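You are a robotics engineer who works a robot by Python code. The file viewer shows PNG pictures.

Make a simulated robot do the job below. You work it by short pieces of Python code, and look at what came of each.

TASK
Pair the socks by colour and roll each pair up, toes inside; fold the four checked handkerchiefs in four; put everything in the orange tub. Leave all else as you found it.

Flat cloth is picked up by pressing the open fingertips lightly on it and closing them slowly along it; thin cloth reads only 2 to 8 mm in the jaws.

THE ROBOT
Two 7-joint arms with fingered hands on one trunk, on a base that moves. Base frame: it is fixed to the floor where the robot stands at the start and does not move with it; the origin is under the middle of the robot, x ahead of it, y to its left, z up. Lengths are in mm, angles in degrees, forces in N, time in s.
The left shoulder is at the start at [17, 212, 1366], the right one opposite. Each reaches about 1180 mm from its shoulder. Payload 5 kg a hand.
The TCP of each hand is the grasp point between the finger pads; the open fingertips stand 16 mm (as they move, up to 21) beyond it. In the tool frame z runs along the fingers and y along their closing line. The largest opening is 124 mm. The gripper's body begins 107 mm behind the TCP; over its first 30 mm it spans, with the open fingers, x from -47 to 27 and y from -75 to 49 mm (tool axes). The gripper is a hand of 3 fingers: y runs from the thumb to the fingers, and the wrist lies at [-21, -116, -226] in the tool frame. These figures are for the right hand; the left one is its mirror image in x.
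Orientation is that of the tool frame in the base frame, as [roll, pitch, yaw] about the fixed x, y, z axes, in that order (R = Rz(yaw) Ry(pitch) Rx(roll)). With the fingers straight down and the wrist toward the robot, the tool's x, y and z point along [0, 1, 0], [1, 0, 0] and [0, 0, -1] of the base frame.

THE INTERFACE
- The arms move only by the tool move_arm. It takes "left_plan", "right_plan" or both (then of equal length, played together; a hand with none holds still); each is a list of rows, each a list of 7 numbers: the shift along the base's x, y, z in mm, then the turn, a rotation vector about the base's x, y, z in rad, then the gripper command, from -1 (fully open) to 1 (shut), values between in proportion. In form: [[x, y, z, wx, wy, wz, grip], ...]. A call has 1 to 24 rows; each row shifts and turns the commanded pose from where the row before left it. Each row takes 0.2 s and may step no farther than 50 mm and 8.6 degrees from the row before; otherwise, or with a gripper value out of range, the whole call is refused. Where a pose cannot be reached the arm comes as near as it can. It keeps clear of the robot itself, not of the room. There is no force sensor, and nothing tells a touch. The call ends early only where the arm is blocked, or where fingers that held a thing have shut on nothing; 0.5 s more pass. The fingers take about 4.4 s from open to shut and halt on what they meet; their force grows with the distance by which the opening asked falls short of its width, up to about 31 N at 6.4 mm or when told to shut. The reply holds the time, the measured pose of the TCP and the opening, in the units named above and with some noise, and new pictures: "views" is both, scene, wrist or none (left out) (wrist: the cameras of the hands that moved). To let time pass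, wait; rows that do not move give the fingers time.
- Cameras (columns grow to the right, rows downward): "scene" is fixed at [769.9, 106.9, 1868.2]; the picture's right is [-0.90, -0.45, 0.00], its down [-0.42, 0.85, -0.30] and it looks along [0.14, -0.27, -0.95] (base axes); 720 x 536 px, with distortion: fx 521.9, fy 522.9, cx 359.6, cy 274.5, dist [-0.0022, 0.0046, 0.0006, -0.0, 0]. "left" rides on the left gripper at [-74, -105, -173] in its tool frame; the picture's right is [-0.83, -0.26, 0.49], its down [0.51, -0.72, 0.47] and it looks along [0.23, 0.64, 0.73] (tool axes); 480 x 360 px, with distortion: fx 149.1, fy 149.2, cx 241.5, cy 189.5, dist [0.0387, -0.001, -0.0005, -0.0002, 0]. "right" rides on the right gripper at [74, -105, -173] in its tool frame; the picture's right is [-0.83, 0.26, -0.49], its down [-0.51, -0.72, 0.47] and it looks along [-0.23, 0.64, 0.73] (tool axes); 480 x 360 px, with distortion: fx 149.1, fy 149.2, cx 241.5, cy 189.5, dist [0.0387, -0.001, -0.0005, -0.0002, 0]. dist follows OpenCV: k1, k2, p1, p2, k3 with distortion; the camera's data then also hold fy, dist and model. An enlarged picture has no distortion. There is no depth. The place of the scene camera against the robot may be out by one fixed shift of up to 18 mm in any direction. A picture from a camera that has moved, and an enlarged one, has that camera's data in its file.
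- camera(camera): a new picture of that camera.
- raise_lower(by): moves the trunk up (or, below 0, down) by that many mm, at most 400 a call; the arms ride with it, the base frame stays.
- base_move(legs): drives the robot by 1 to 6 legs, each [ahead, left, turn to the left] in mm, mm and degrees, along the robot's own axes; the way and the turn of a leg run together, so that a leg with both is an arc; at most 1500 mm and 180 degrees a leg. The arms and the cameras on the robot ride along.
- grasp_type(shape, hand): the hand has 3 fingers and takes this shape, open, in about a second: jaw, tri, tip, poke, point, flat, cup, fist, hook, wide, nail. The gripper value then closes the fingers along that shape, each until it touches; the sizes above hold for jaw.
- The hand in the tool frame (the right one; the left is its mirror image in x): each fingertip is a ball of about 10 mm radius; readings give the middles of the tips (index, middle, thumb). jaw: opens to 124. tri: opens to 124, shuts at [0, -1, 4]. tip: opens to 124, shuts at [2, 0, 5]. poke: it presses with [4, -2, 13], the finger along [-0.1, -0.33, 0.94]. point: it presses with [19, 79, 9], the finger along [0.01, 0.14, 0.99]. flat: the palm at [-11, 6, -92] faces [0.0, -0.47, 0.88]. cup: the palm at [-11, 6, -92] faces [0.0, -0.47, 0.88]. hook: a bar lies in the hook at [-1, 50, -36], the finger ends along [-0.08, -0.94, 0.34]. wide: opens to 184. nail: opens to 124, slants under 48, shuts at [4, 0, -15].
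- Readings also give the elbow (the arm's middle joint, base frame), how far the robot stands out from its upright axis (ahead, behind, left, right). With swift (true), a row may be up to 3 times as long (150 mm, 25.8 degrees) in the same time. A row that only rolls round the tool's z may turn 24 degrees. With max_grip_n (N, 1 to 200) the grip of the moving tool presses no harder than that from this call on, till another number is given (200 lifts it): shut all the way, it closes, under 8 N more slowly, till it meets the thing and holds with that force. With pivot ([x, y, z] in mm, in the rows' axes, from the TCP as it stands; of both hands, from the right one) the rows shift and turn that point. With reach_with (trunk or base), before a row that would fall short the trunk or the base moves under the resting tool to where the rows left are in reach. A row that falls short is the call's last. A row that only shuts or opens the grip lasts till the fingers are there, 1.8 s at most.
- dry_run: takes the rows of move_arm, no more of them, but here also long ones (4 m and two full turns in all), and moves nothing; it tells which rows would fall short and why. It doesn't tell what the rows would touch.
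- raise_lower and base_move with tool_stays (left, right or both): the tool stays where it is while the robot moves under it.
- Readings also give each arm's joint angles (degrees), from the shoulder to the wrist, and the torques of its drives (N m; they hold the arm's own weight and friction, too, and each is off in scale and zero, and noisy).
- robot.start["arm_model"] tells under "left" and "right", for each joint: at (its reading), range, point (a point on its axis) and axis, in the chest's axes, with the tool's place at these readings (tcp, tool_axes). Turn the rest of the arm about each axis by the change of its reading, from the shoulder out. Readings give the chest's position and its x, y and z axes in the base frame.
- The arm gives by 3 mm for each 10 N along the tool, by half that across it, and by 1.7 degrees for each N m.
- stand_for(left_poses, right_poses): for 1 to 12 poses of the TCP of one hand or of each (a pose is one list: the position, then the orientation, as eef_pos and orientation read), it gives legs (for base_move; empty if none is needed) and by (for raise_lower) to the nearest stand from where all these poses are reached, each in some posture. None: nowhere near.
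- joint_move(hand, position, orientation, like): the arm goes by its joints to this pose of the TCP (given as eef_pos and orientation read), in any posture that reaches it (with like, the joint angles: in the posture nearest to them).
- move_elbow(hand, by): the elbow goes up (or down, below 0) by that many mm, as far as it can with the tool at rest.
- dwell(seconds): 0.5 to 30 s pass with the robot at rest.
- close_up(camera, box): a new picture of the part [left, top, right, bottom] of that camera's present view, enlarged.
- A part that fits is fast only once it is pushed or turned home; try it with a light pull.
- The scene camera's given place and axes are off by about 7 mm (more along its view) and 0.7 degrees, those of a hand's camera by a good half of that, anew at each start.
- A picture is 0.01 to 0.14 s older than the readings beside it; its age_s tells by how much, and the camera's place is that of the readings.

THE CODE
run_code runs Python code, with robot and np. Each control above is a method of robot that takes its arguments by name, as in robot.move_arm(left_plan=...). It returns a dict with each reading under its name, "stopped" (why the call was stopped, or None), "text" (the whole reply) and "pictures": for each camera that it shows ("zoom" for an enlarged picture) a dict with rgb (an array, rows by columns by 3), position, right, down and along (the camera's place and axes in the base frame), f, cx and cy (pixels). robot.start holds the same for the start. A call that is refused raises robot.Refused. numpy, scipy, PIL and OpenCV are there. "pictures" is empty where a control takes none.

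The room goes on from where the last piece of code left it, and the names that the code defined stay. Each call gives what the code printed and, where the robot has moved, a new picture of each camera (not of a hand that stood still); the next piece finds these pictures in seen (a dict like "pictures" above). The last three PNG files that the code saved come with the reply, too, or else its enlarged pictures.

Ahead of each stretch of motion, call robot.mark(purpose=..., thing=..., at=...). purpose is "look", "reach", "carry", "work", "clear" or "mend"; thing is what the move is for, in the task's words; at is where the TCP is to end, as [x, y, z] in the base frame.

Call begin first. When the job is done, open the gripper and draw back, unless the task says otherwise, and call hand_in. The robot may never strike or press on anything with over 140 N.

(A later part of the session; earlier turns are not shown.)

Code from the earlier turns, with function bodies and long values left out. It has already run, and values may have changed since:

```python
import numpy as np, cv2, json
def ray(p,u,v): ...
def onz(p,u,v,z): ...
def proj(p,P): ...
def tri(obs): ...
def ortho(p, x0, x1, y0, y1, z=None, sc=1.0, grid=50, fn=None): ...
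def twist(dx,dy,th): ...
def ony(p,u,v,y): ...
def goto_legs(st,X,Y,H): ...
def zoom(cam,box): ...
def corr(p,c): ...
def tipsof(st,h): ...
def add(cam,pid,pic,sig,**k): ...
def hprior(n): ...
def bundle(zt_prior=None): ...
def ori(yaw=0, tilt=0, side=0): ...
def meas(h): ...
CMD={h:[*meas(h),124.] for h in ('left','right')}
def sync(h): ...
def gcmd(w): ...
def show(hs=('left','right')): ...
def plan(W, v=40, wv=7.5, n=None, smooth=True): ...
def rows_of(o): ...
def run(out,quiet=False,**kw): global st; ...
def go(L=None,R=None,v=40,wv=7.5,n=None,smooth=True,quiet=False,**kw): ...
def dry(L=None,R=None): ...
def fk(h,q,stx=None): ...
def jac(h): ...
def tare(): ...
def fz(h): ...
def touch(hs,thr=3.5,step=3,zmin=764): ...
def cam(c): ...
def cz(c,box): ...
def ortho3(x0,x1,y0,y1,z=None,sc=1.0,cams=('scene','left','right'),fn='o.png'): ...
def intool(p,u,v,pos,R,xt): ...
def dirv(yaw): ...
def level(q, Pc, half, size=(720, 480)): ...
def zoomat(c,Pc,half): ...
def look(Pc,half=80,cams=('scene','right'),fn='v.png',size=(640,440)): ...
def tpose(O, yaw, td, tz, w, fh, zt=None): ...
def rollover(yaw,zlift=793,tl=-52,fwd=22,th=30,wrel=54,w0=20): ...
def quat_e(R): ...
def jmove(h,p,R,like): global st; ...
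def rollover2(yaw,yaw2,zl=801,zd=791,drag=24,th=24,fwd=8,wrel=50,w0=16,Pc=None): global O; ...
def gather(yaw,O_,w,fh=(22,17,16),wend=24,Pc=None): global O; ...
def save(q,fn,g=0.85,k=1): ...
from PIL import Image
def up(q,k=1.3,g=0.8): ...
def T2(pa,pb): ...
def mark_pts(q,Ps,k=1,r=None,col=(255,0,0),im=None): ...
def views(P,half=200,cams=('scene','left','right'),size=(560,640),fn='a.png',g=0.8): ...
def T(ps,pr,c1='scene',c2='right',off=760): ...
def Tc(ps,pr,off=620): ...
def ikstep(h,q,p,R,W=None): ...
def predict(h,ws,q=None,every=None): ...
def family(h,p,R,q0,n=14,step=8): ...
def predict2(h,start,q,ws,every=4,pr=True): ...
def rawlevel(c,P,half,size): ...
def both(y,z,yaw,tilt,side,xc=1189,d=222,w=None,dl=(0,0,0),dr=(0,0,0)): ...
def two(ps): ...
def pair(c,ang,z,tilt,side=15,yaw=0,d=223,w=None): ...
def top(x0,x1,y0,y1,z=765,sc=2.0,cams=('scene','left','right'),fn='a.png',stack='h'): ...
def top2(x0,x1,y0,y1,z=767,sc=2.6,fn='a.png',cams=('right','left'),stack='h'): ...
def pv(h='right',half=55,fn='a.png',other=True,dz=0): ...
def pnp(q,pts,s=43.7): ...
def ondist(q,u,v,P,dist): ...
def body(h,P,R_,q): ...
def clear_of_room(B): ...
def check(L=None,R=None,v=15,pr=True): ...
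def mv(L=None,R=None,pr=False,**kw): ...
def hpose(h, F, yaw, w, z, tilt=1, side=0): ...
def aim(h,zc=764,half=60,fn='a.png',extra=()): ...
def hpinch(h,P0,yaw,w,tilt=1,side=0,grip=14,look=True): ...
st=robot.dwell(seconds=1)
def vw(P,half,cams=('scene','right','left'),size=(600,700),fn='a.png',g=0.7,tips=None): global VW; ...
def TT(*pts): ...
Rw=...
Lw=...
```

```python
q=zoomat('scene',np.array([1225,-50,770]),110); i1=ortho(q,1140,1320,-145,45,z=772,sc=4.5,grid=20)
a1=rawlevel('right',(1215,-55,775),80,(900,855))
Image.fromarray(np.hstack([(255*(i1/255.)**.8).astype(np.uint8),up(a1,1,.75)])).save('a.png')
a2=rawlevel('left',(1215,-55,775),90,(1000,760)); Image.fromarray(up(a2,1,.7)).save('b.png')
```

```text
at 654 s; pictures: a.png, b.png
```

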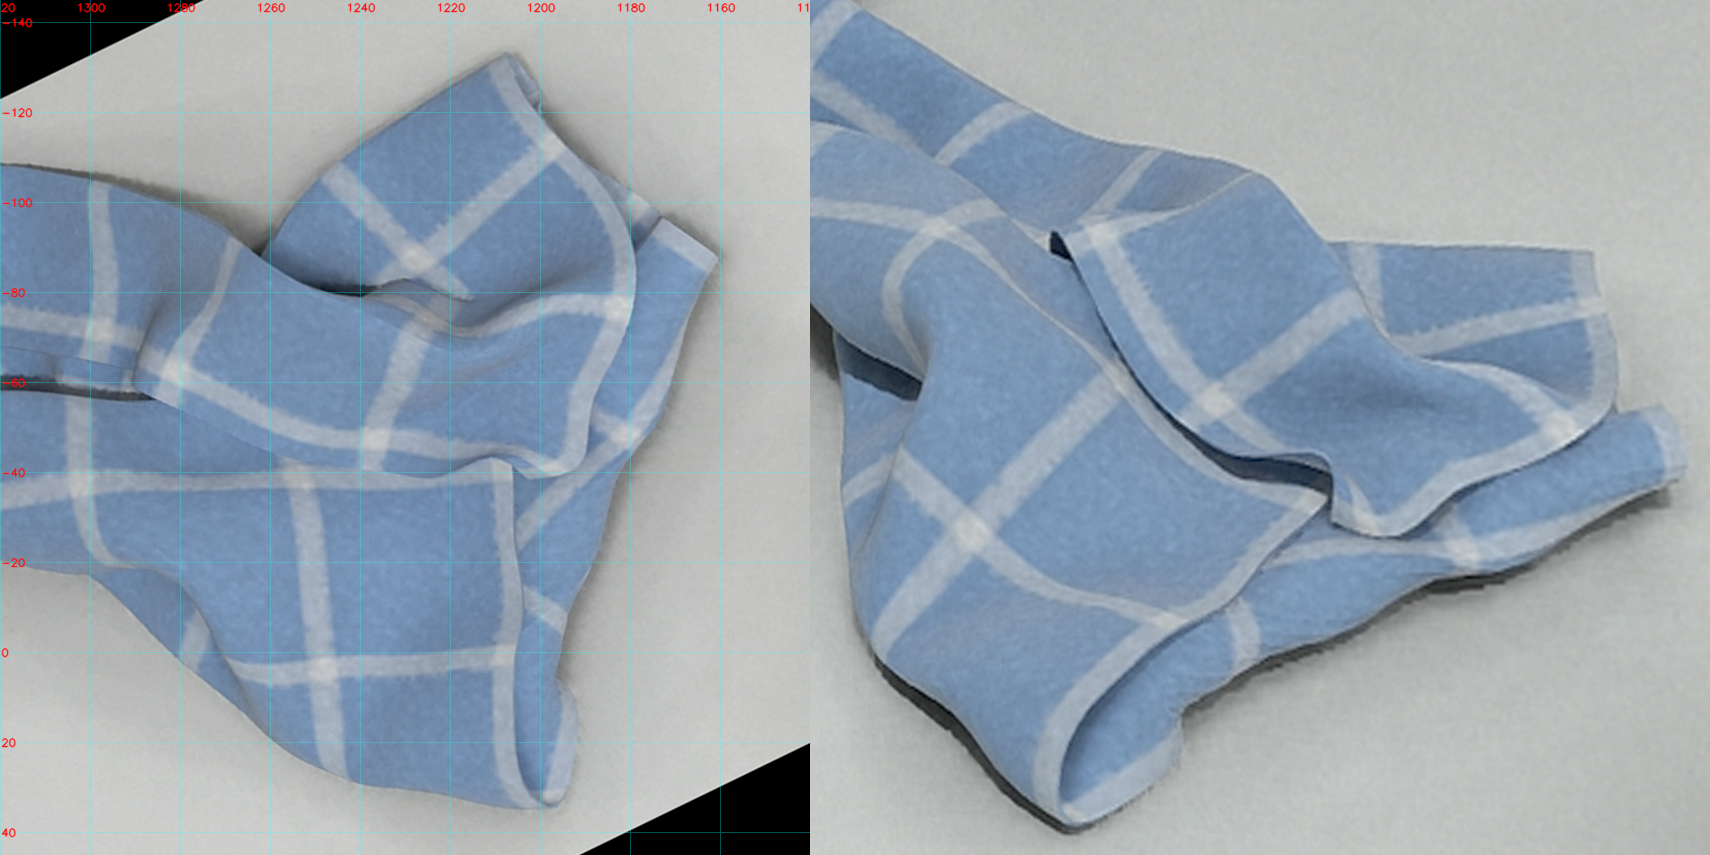

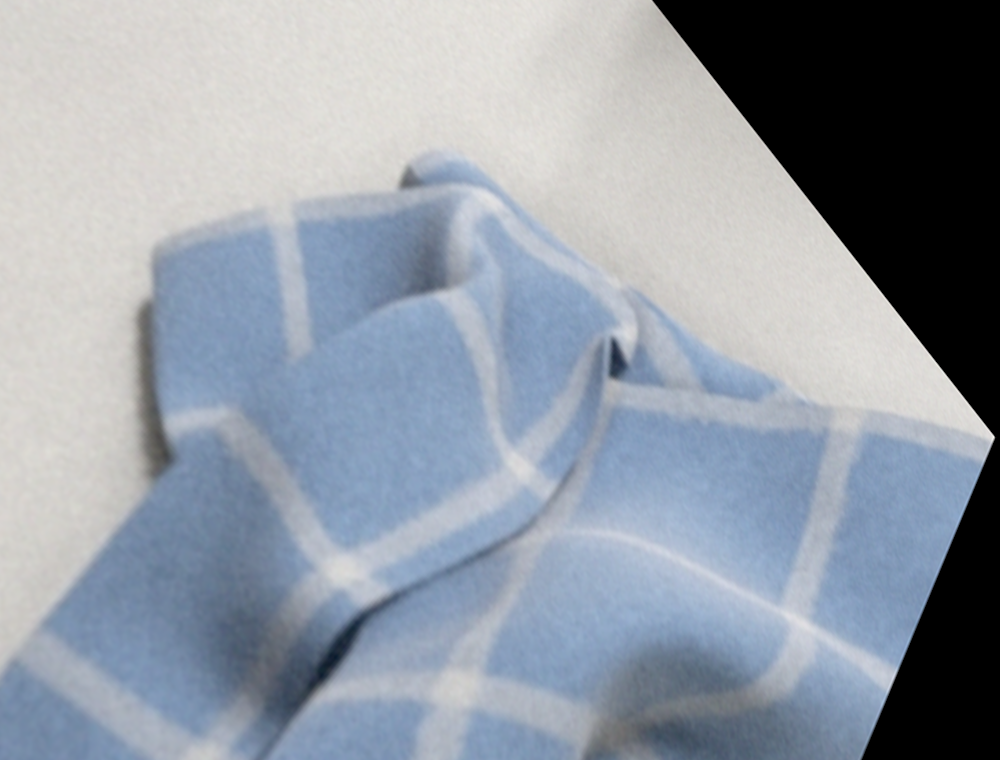

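```python
def so(u,v,x1=1320,y0=-145,sc=4.5,z=772,q=q): return (q,*proj(q,np.array([x1-u/sc,y0+v/sc,z]))[0])
for n_,s_,r2,l2 in [('B',(527,478),(523,522),(630,365)),('x1',(378,442),(405,402),(520,465)),('BA1',(618,308),(755,432),(482,200)),('x2',(180,372),(290,235),(343,572)),('low',(628,435),(652,550),None),('bend',(508,465),(518,497),(612,383))]:
    obs=[so(*s_),(a1,*r2)]+([(a2,*l2)] if l2 else []); print(n_,tri(obs),tri([obs[0],obs[-1]]))
for x,yaw in [(1150,30),(1100,25),(1100,10)]:
    Rw=[((x,60,800),ori(yaw,0,0),30),((x,125,765),ori(yaw,42,0),20)]
    check(R=Rw); dry(R=Rw)
print({k:st[k] for k in st if 'stand' in k or 'ahead' in k})
```

```text
B (array([1197.3,  -39.5,  772.9]), [np.float64(5.0), np.float64(8.0), np.float64(4.8)]) (array([1201.8,  -36.7,  774.1]), [np.float64(1.8), np.float64(1.8)])
x1 (array([1229.5,  -48. ,  776.7]), [np.float64(4.6), np.float64(7.8), np.float64(4.3)]) (array([1233.4,  -44.9,  777.6]), [np.float64(1.1), np.float64(1.1)])
BA1 (array([1174.3,  -76.9,  780.3]), [np.float64(5.2), np.float64(7.2), np.float64(3.2)]) (array([1179. ,  -74.4,  781.3]), [np.float64(0.7), np.float64(0.7)])
x2 (array([1267.9,  -62. ,  788.4]), [np.float64(4.6), np.float64(7.6), np.float64(4.1)]) (array([1271.4,  -58.6,  789.7]), [np.float64(1.0), np.float64(1.0)])
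low (array([1172.7,  -48.1,  778.7]), [np.float64(5.0), np.float64(5.0)]) (array([1172.7,  -48.1,  778.7]), [np.float64(5.0), np.float64(5.0)])
bend (array([1201.7,  -42.4,  772.8]), [np.float64(4.9), np.float64(9.0), np.float64(6.2)]) (array([1206.3,  -39.1,  773.1]), [np.float64(2.4), np.float64(2.4)])
r OK  end [-25, 22, -20, 119, -59, 2, 64] margin [41, 45, 93, 11, 105, 49, 108] j6 -66.0 2.0 step 11.6 err 0.0001 room 58
arms apart 176
every row is in reach
right fingertips at the last pose, as now bent (base frame): [[1171.0, 106.0, 783.0], [1150.0, 94.0, 783.0], [1139.0, 144.0, 742.0]]
r OK  end [-29, 17, -11, 119, -69, 7, 73] margin [37, 40, 96, 11, 95, 50, 99] j6 -65.0 7.0 step 15.3 err 0.0001 room 58
arms apart 225
every row is in reach
right fingertips at the last pose, as now bent (base frame): [[1119.0, 104.0, 783.0], [1097.0, 94.0, 783.0], [1091.0, 145.0, 742.0]]
r OK  end [-17, 37, -40, 120, -84, -40, 99] margin [49, 60, 100, 11, 80, 41, 73] j6 -74.0 -40.0 step 10.1 err 0.0 room 62
arms apart 230
every row is in reach
right fingertips at the last pose, as now bent (base frame): [[1113.0, 100.0, 783.0], [1089.0, 96.0, 783.0], [1096.0, 147.0, 742.0]]
{'stands out': [630.0, 260.0, 700.0, 680.0]}
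at 654 s; pictures: scene
```

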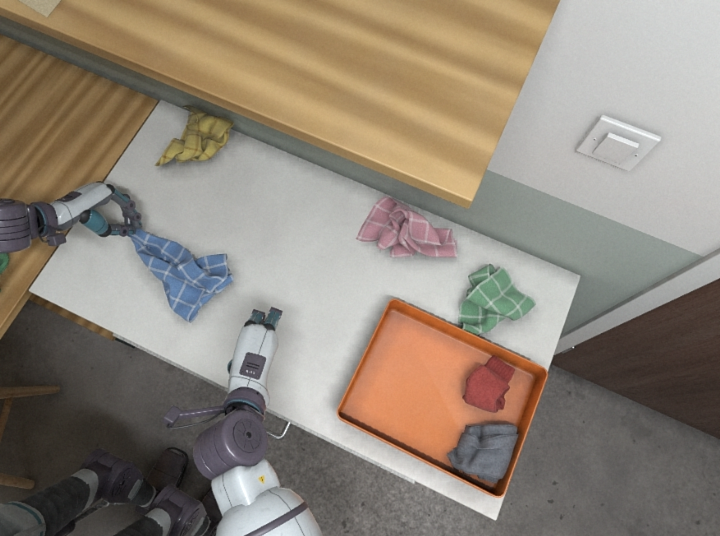

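```python
def fpose(h,F,zf,yaw,tilt,w,side=0,weff=None):
    m=1 if h=='right' else -1; R_=ori(yaw,tilt,side); off=R_.apply([-4*m,(w if weff is None else weff)/2+10.5,5]); e=np.array([1.5,-1,0.]) if h=='left' else np.array([-.3,0,0.])
    return (np.array([F[0],F[1],zf])-off-e,R_,w)
robot.mark(purpose='reach',thing='blue handkerchief, second corner',at=[1100,122,766])
mv(R=[fpose('right',(1170,-55),830,5,-8,40),fpose('right',(1213,-67),795,5,-14,40)],v=[32,16],quiet=True); tare()
go(R=[fpose('right',(1213,-67),772,5,-14,40)],v=9,quiet=True); print(fz('right'))
mv(R=[fpose('right',(1115,-45),771.5,5,-14,40)],L=[((1330,-55,812),ori(5,0,22))],v=12); print(fz('right'))
top2(1040,1380,-170,130,sc=2.2,cams=('scene','left'))
```

```text
1.9
l t 659.6 p [1329.4, -56.2, 813.2] err [-0.6, -1.2, 1.2] rot [-0.0, 0.2, 0.3] w 8.1 low 793.8 tq [24.17, 15.76, 14.55, 8.84, -1.19, 0.83] q [46, 57, -74, 119, 14, -49, 92]
r t 659.6 p [1117.6, -15.8, 784.8] err [0.8, 0.6, 1.1] rot [-0.4, -0.2, 0.1] w 39.8 low 762.4 tq [19.66, 9.84, 10.19, 11.32, -0.18, 0.33] q [26, 32, -46, 116, 17, -86, 46]
6.5
at 660 s; pictures: scene, right, left, a.png
```

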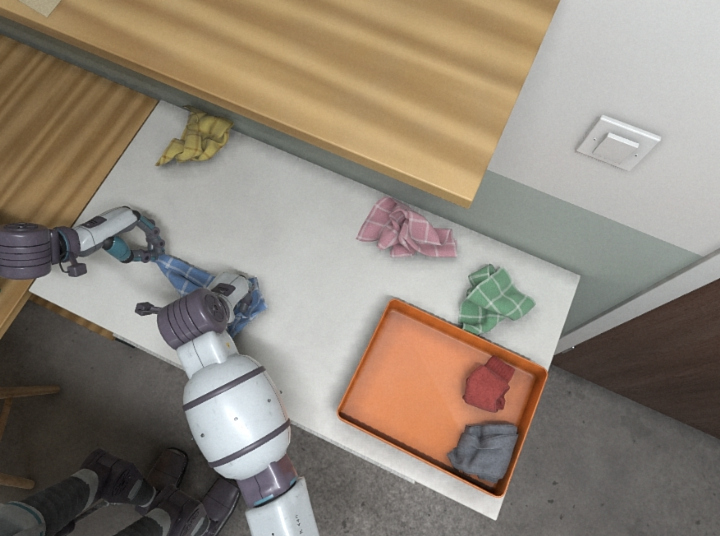

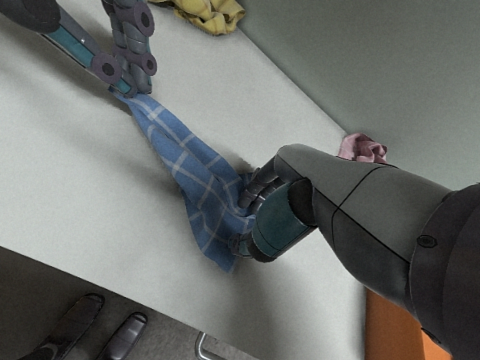

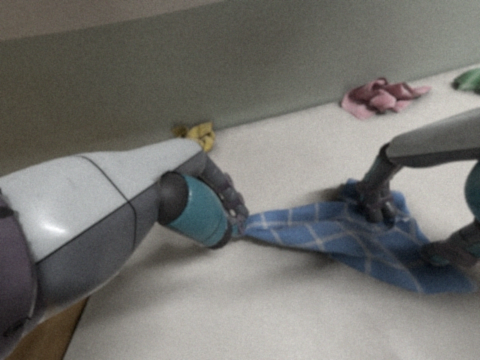

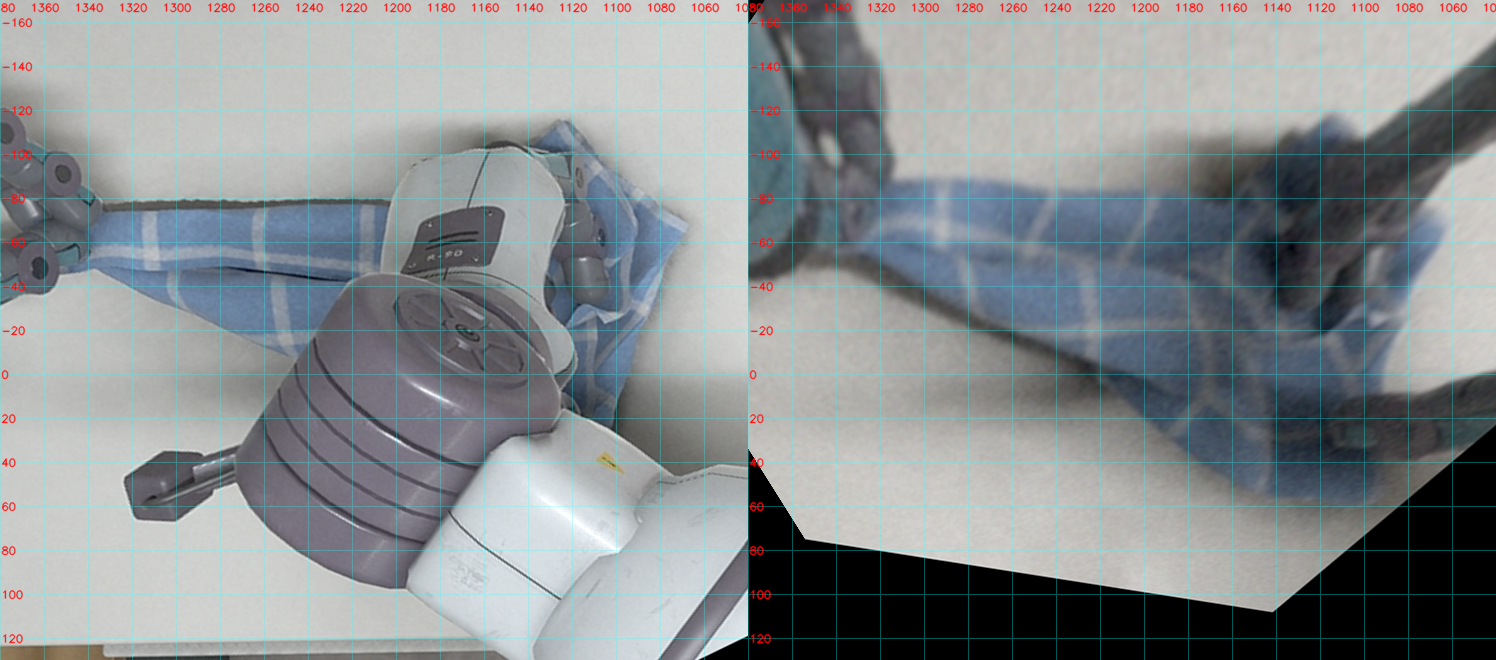

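```python
vw((1113,-32,775),42,cams=('scene','right','left'),size=(620,620)); print(tipsof(st,'right').round())
```

```text
[[1129.  -43.  773.]
 [1104.  -44.  772.]
 [1115.   15.  788.]]
at 660 s; pictures: a.png
```

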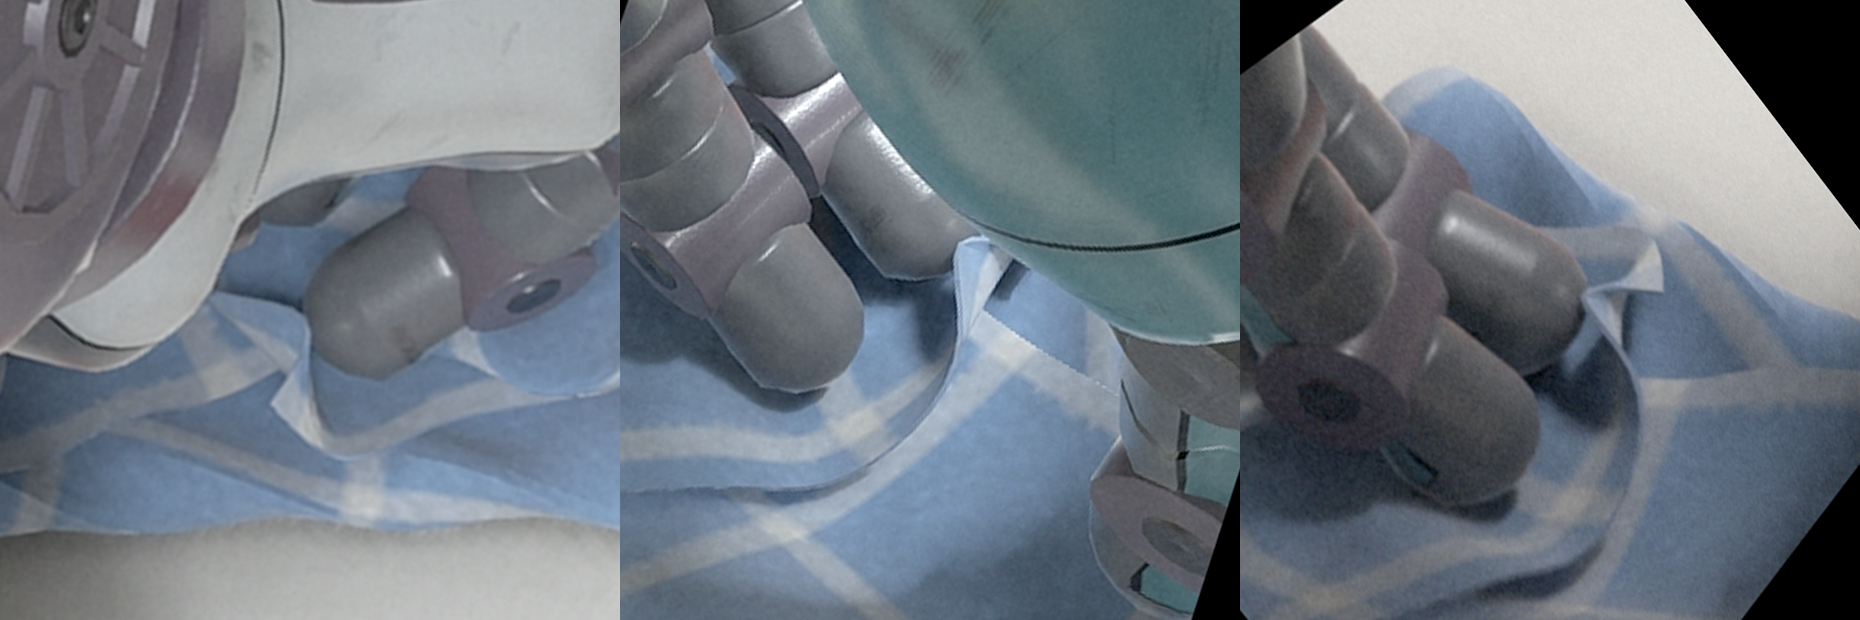

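```python
p=fpose('right',(1115,-45),771.5,5,-8,0,weff=2)
go(R=[p,(None,None,0)],n=[9,2],max_grip_n=14); print(st['right_fingertips'])
vw((1113,-32,775),42,cams=('scene','right','left'),size=(620,620),fn='b.png')
go(R=[(CMD['right'][0]+[3,0,28],)],v=8); print(st['right_fingertips'])
vw((1116,-32,792),48,cams=('scene','right','left'),size=(620,620))
```

```text
r t 662.1 p [1118.0, -33.5, 778.0] err [-0.4, 0.5, -0.1] rot [-0.1, 0.1, 0.2] w 14.2 low 763.2 tq [21.03, 8.4, 10.57, 13.32, -0.34, 0.7] q [25, 32, -46, 115, 12, -80, 47]
[[8.5, 10.6, 1.7], [-15.9, 13.7, 3.0], [2.2, -4.6, 0.1]]
!!  stopped in row 4 (right hand): the held thing left the tool; the commanded pose is now the measured one {'stopped in row 4 (right hand)': 'the held thing left the tool; the commanded pose is now the measured one'}
r t 663.7 p [1121.2, -33.6, 806.0] err [-0.2, 0.4, -0.1] rot [-0.1, -0.0, 0.2] w 0.0 low 789.4 tq [21.94, 8.21, 10.81, 13.38, -0.35, 0.82] q [27, 32, -46, 118, 14, -84, 47]
[[8.8, 8.2, 5.5], [-15.5, 5.2, 5.0], [-0.6, -8.0, 3.7]]
at 664 s; pictures: scene, right, b.png, a.png
```

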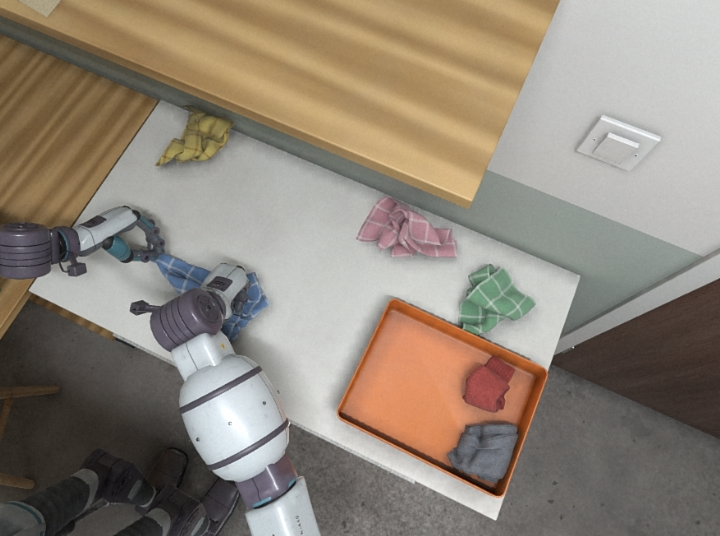

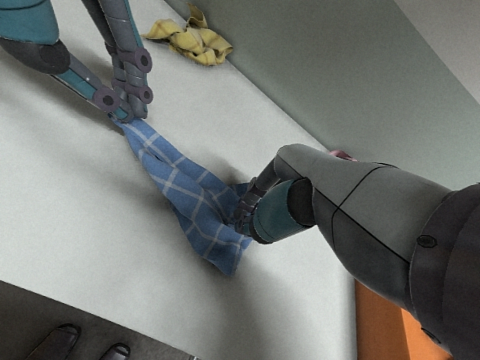

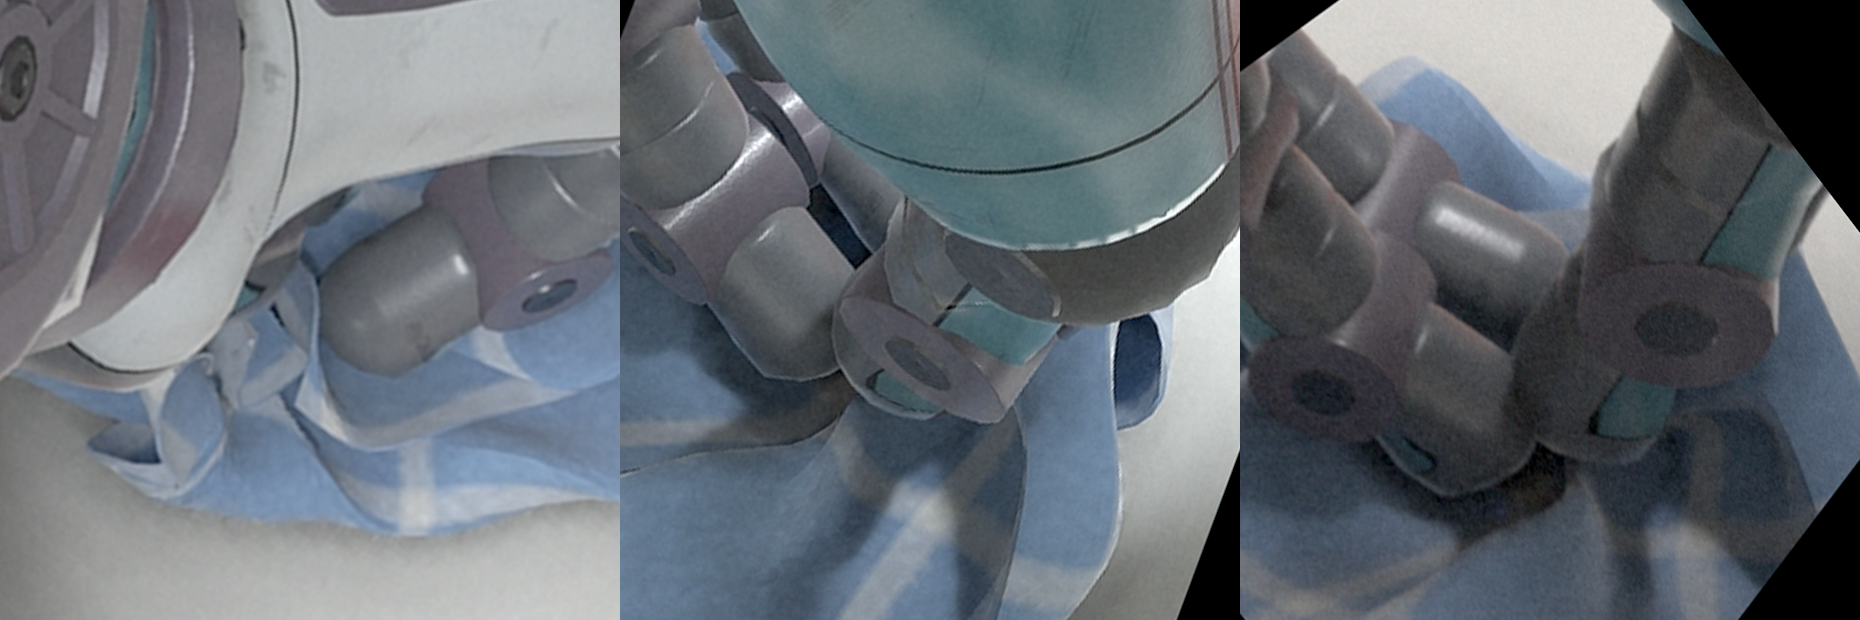

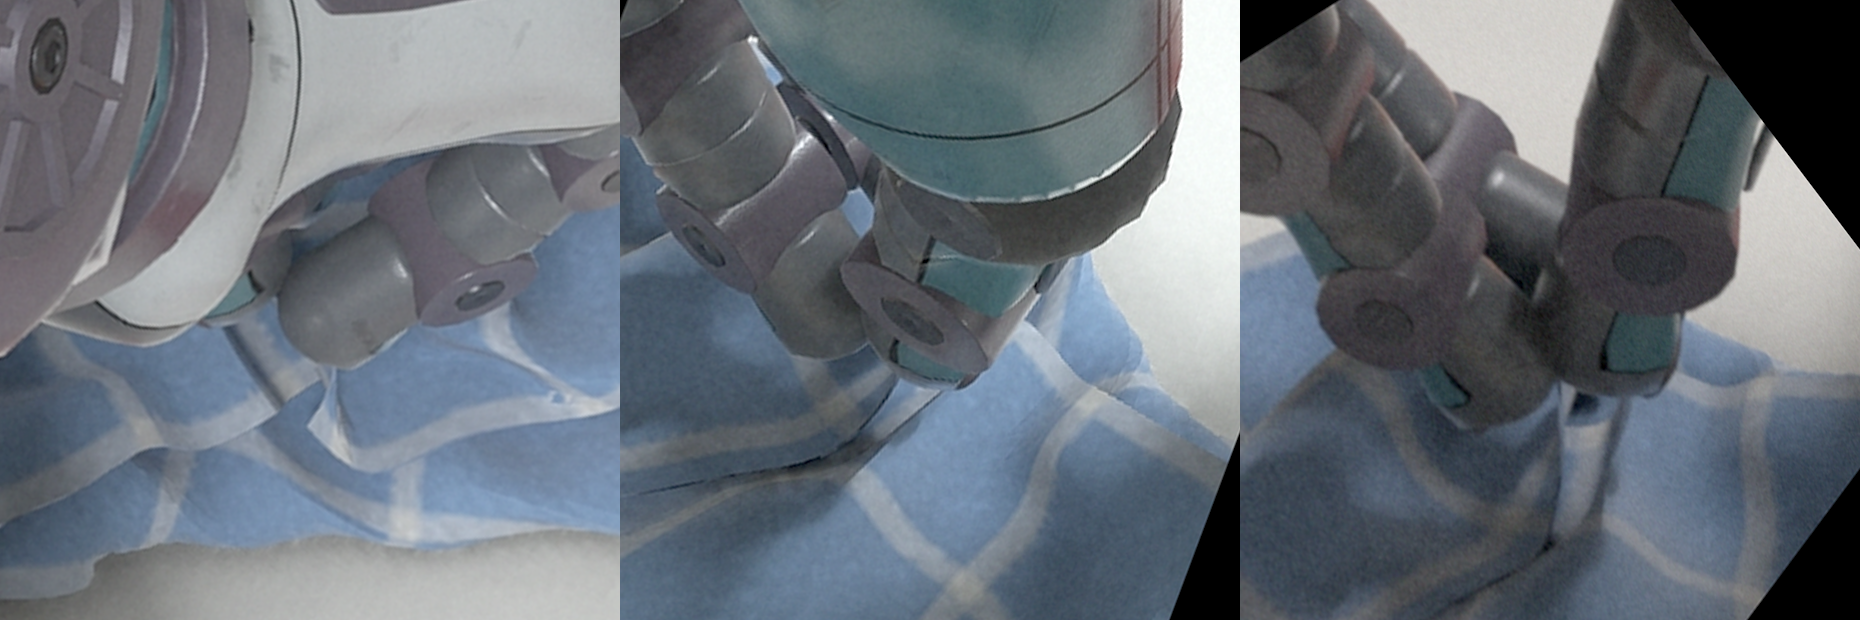

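```python
sync('right'); CMD['right'][2]=0
robot.mark(purpose='mend',thing='blue handkerchief, slide its corner over the table edge',at=[1115,135,780])
mv(R=[fpose('right',(1118,-56),798,5,-14,36)],n=[6],quiet=True); tare()
go(R=[fpose('right',(1118,-56),772,5,-14,36)],v=9,quiet=True); print(fz('right'))
vw((1116,-40,775),50,cams=('scene','right','left'),size=(620,620),fn='b.png')
Rw=[fpose('right',(1112,40),771.5,7,-12,36),fpose('right',(1110,103),771.5,8,0,36)]
Lw=[((1322,25,812),ori(-5,0,22)),((1318,85,812),ori(-10,0,22))]
mv(R=Rw,L=Lw,v=14); print(fz('right'))
vw((1115,120,765),60,cams=('scene','right','left'),size=(620,620)); print(tipsof(st,'right').round())
```

```text
1.2
l t 669.6 p [1318.6, 83.5, 813.3] err [0.6, -1.5, 1.3] rot [0.1, 0.3, 0.3] w 7.7 low 793.8 tq [16.83, 18.02, 12.49, 9.24, -1.07, 0.94] q [40, 65, -79, 130, 8, -42, 87]
r t 669.6 p [1110.3, 132.3, 777.1] err [0.0, 0.5, 0.6] rot [-0.1, -0.0, -0.0] w 34.2 low 762.2 tq [8.05, 12.27, 7.16, 14.26, -0.45, 0.91] q [7, 42, -51, 133, -8, -75, 57]
4.4
[[1122.  106.  772.]
 [1099.  102.  772.]
 [1106.  161.  773.]]
at 670 s; pictures: scene, right, left, b.png, a.png
```

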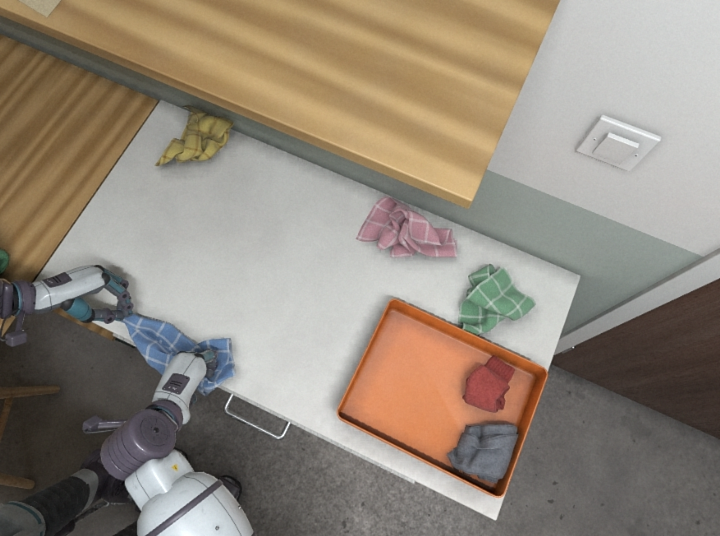

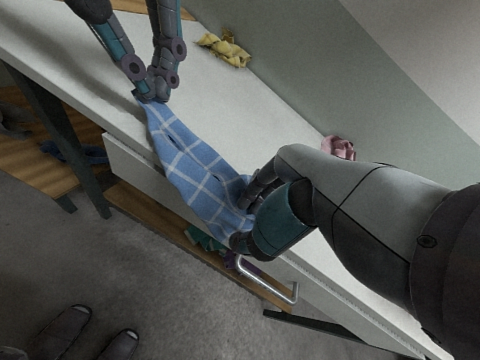

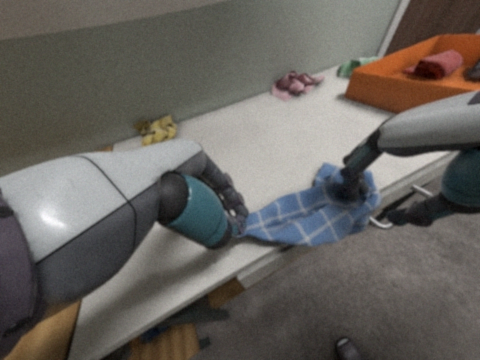

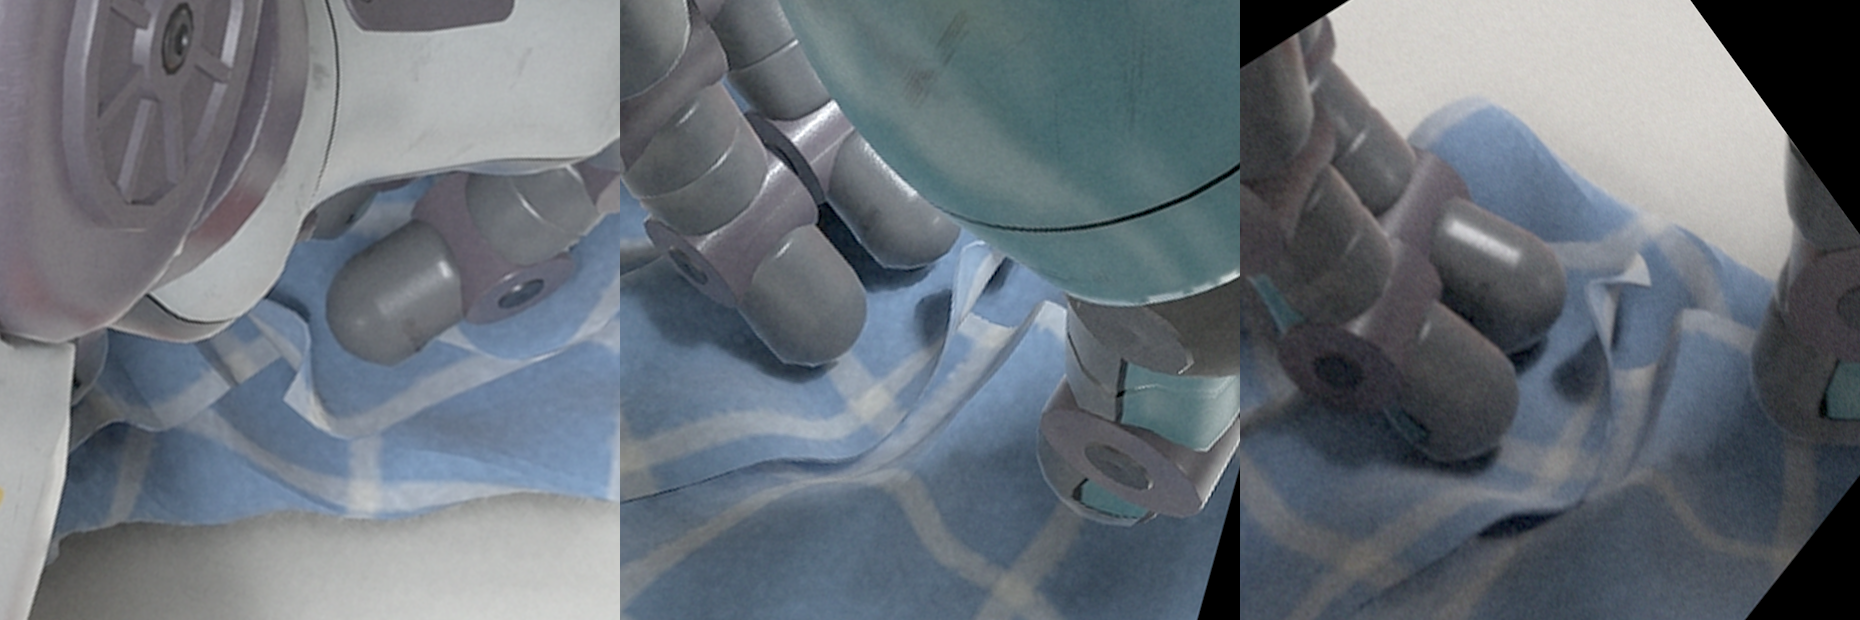

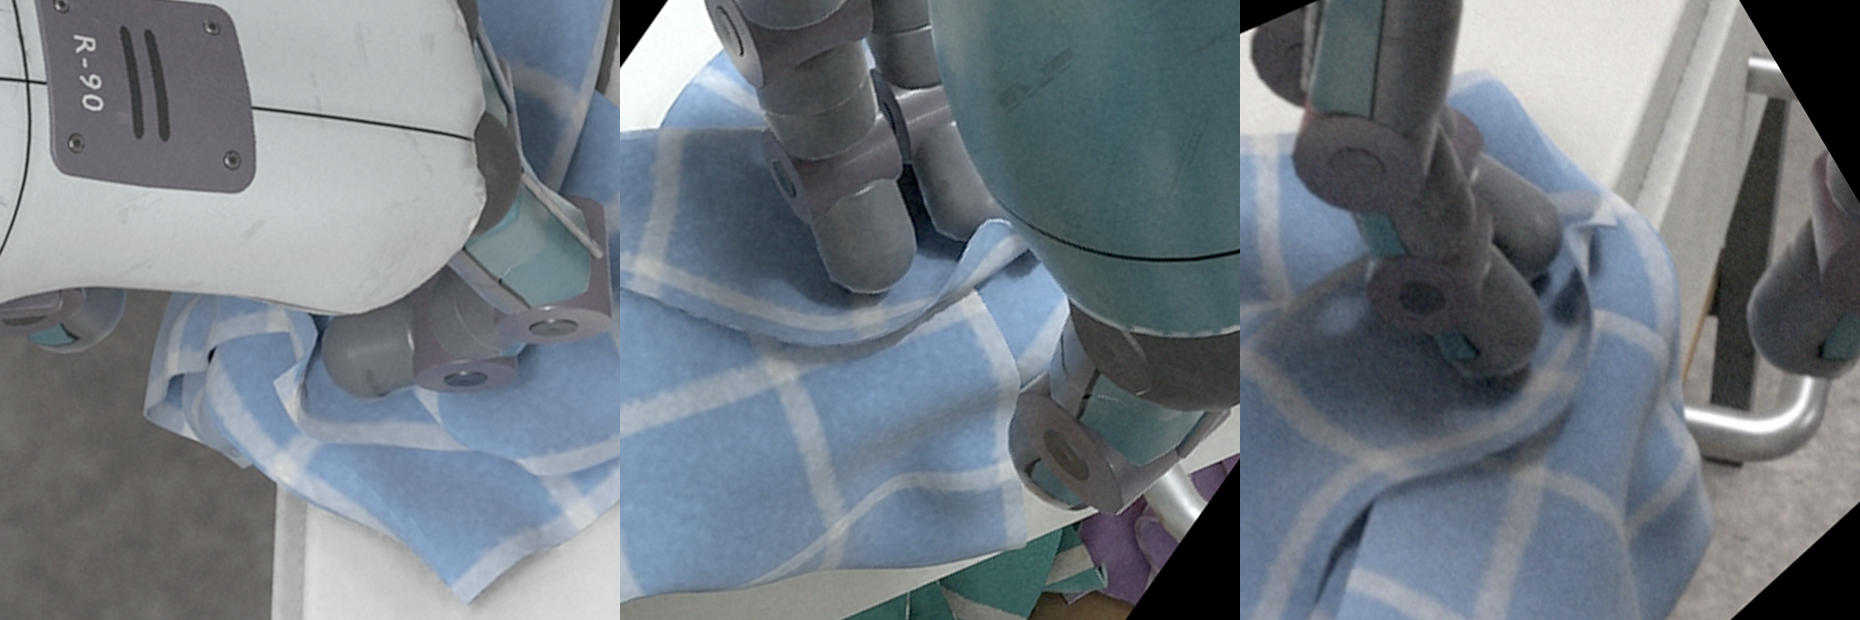

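```python
q=rawlevel('right',(1120,115,761),150,(1300,1100)); i1=ortho(q,960,1330,60,180,z=761,sc=4,grid=20)
Image.fromarray((255*(i1/255.)**.75).astype(np.uint8)).save('b.png')
print(TT((285,378),(1030,255),(1617,222)),TT((312,325),(1003,222),(1578,226)),TT((858,345),(1560,428)),TT((795,372),(1530,483)),TT((835,525),(1628,525)))
```

```text
([1097.3, 125.5, 776.4], [1.7, 1.9, 3.3]) ([1104.4, 120.8, 782.7], [2.6, 4.3, 3.8]) ([1133.0, 124.4, 759.2], [5.7, 5.7]) ([1145.3, 122.5, 755.7], [5.0, 5.0]) ([1145.2, 144.7, 743.7], [0.5, 0.5])
at 670 s; pictures: b.png
```

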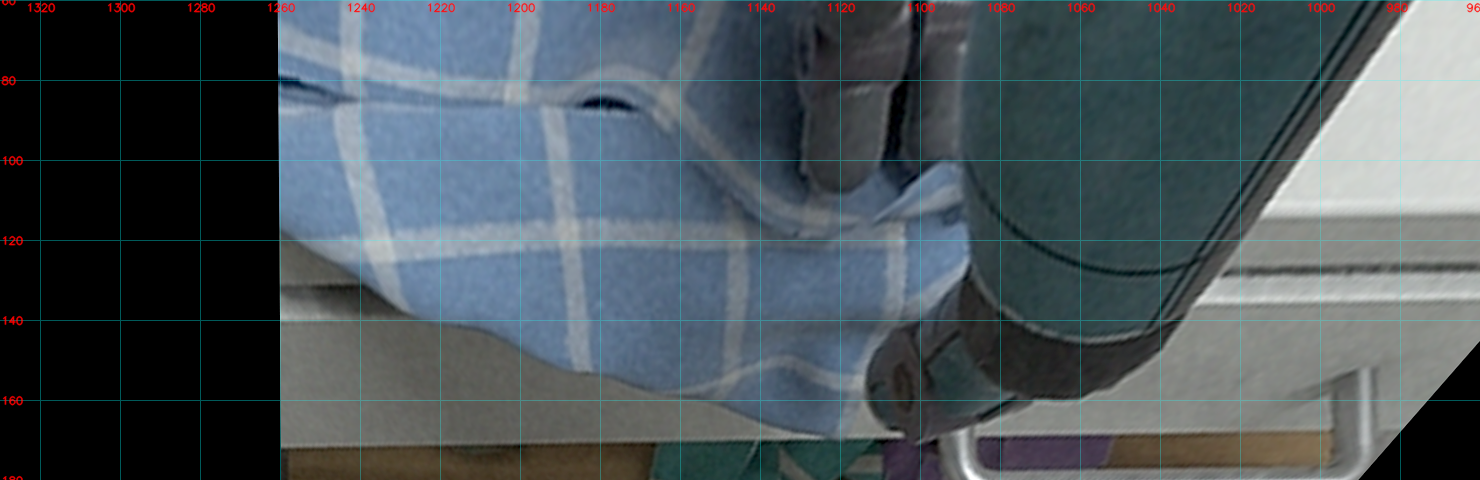

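```python
Rw=[fpose('right',(1110,98),784,8,0,40),fpose('right',(1112,84),782,8,0,44),fpose('right',(1112,84),771.5,8,2,46)]
mv(R=Rw,n=[2,2,2],quiet=True); print(fz('right'))
Rw=[fpose('right',(1111,100),771.5,8,16,44),fpose('right',(1110,108),771.5,8,38,34)]
Lw=[((1316,98,815),),((1314,108,820),)]
mv(R=Rw,L=Lw,v=8,wv=6); print(fz('right'),tipsof(st,'right').round())
vw((1115,130,762),55,cams=('scene','right','left'),size=(620,620))
```

```text
3.4
l t 673.3 p [1313.8, 106.4, 820.5] err [-0.2, -1.6, 0.5] rot [0.2, 0.3, 0.2] w 7.7 low 801.0 tq [18.25, 16.87, 13.54, 10.9, -0.99, 1.03] q [38, 65, -78, 133, 5, -44, 88]
r t 673.3 p [1111.0, 133.5, 758.0] err [0.2, 0.4, -0.5] rot [0.1, 0.3, 0.1] w 34.7 low 729.2 tq [-0.4, 11.52, 4.01, 15.93, -0.96, -0.22] q [-10, 40, -51, 121, -74, -50, 94]
3.5 [[1122.  111.  770.]
 [1098.  107.  771.]
 [1109.  152.  739.]]
at 673 s; pictures: scene, right, left, a.png
```

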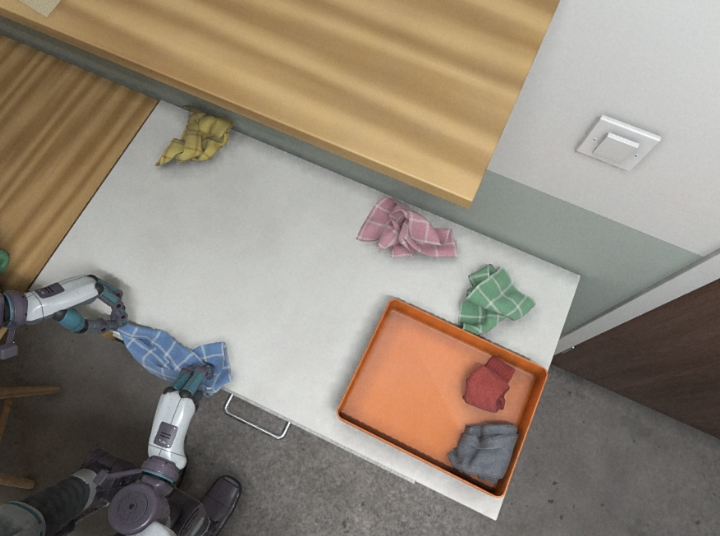

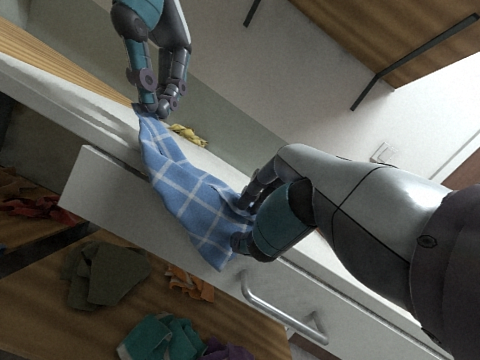

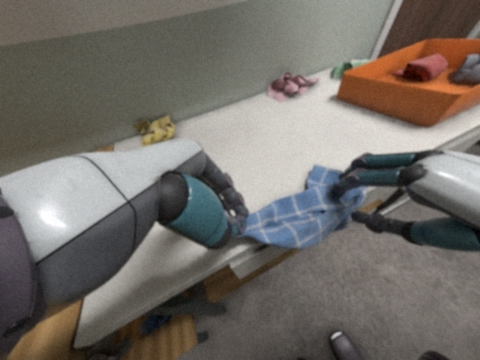

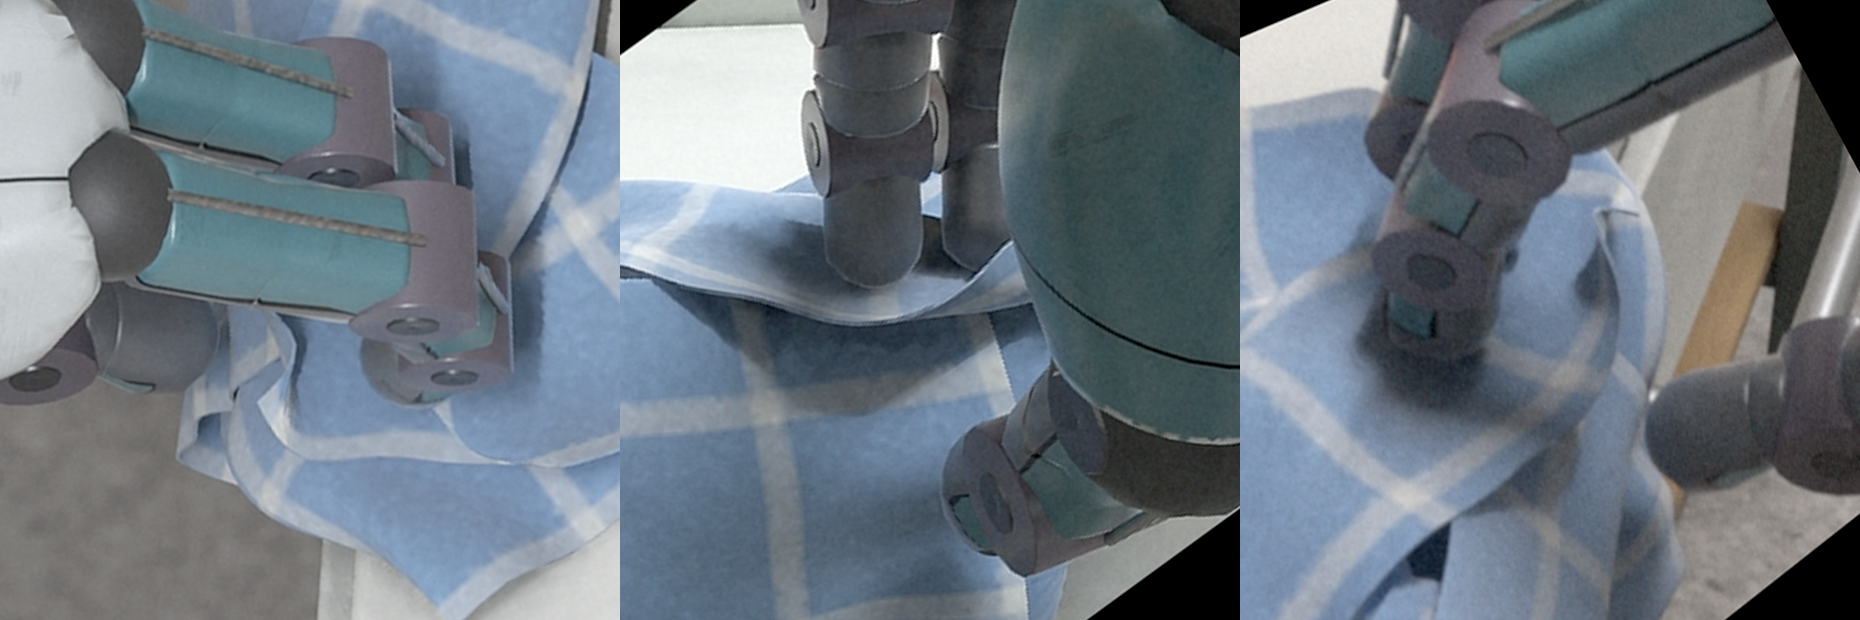

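```python
F=(1110,108)
Rw=[fpose('right',F,772,8,35,17),fpose('right',F,772,8,26,8),fpose('right',F,772.5,8,18,0,weff=-2),(None,None,0)]
go(R=Rw,n=[4,2,3,2],max_grip_n=16); print(st['right_fingertips'])
go(R=[(CMD['right'][0]+[0,0,30],)],v=9); print(st['right_fingertips'])
vw((1112,120,785),55,cams=('scene','right','left'),size=(620,620))
```

```text
r t 676.1 p [1112.4, 118.8, 775.0] err [-0.4, -0.2, 0.7] rot [-0.2, 0.2, -0.2] w 0.0 low 757.1 tq [2.66, 12.78, 5.11, 14.27, -0.41, 0.43] q [-2, 41, -50, 130, -35, -60, 66]
[[8.4, 6.8, 5.4], [-15.4, 3.8, 4.5], [0.4, -12.4, 4.2]]
r t 677.5 p [1112.6, 118.7, 804.1] err [-0.2, -0.3, -0.2] rot [-0.2, 0.1, -0.1] w 0.0 low 787.0 tq [3.68, 12.19, 5.45, 15.63, -1.0, 0.75] q [-1, 42, -51, 134, -32, -63, 65]
[[10.1, 3.6, 4.8], [-16.0, 0.5, 5.2], [-0.6, -11.0, 3.9]]
at 679 s; pictures: scene, right, a.png
```

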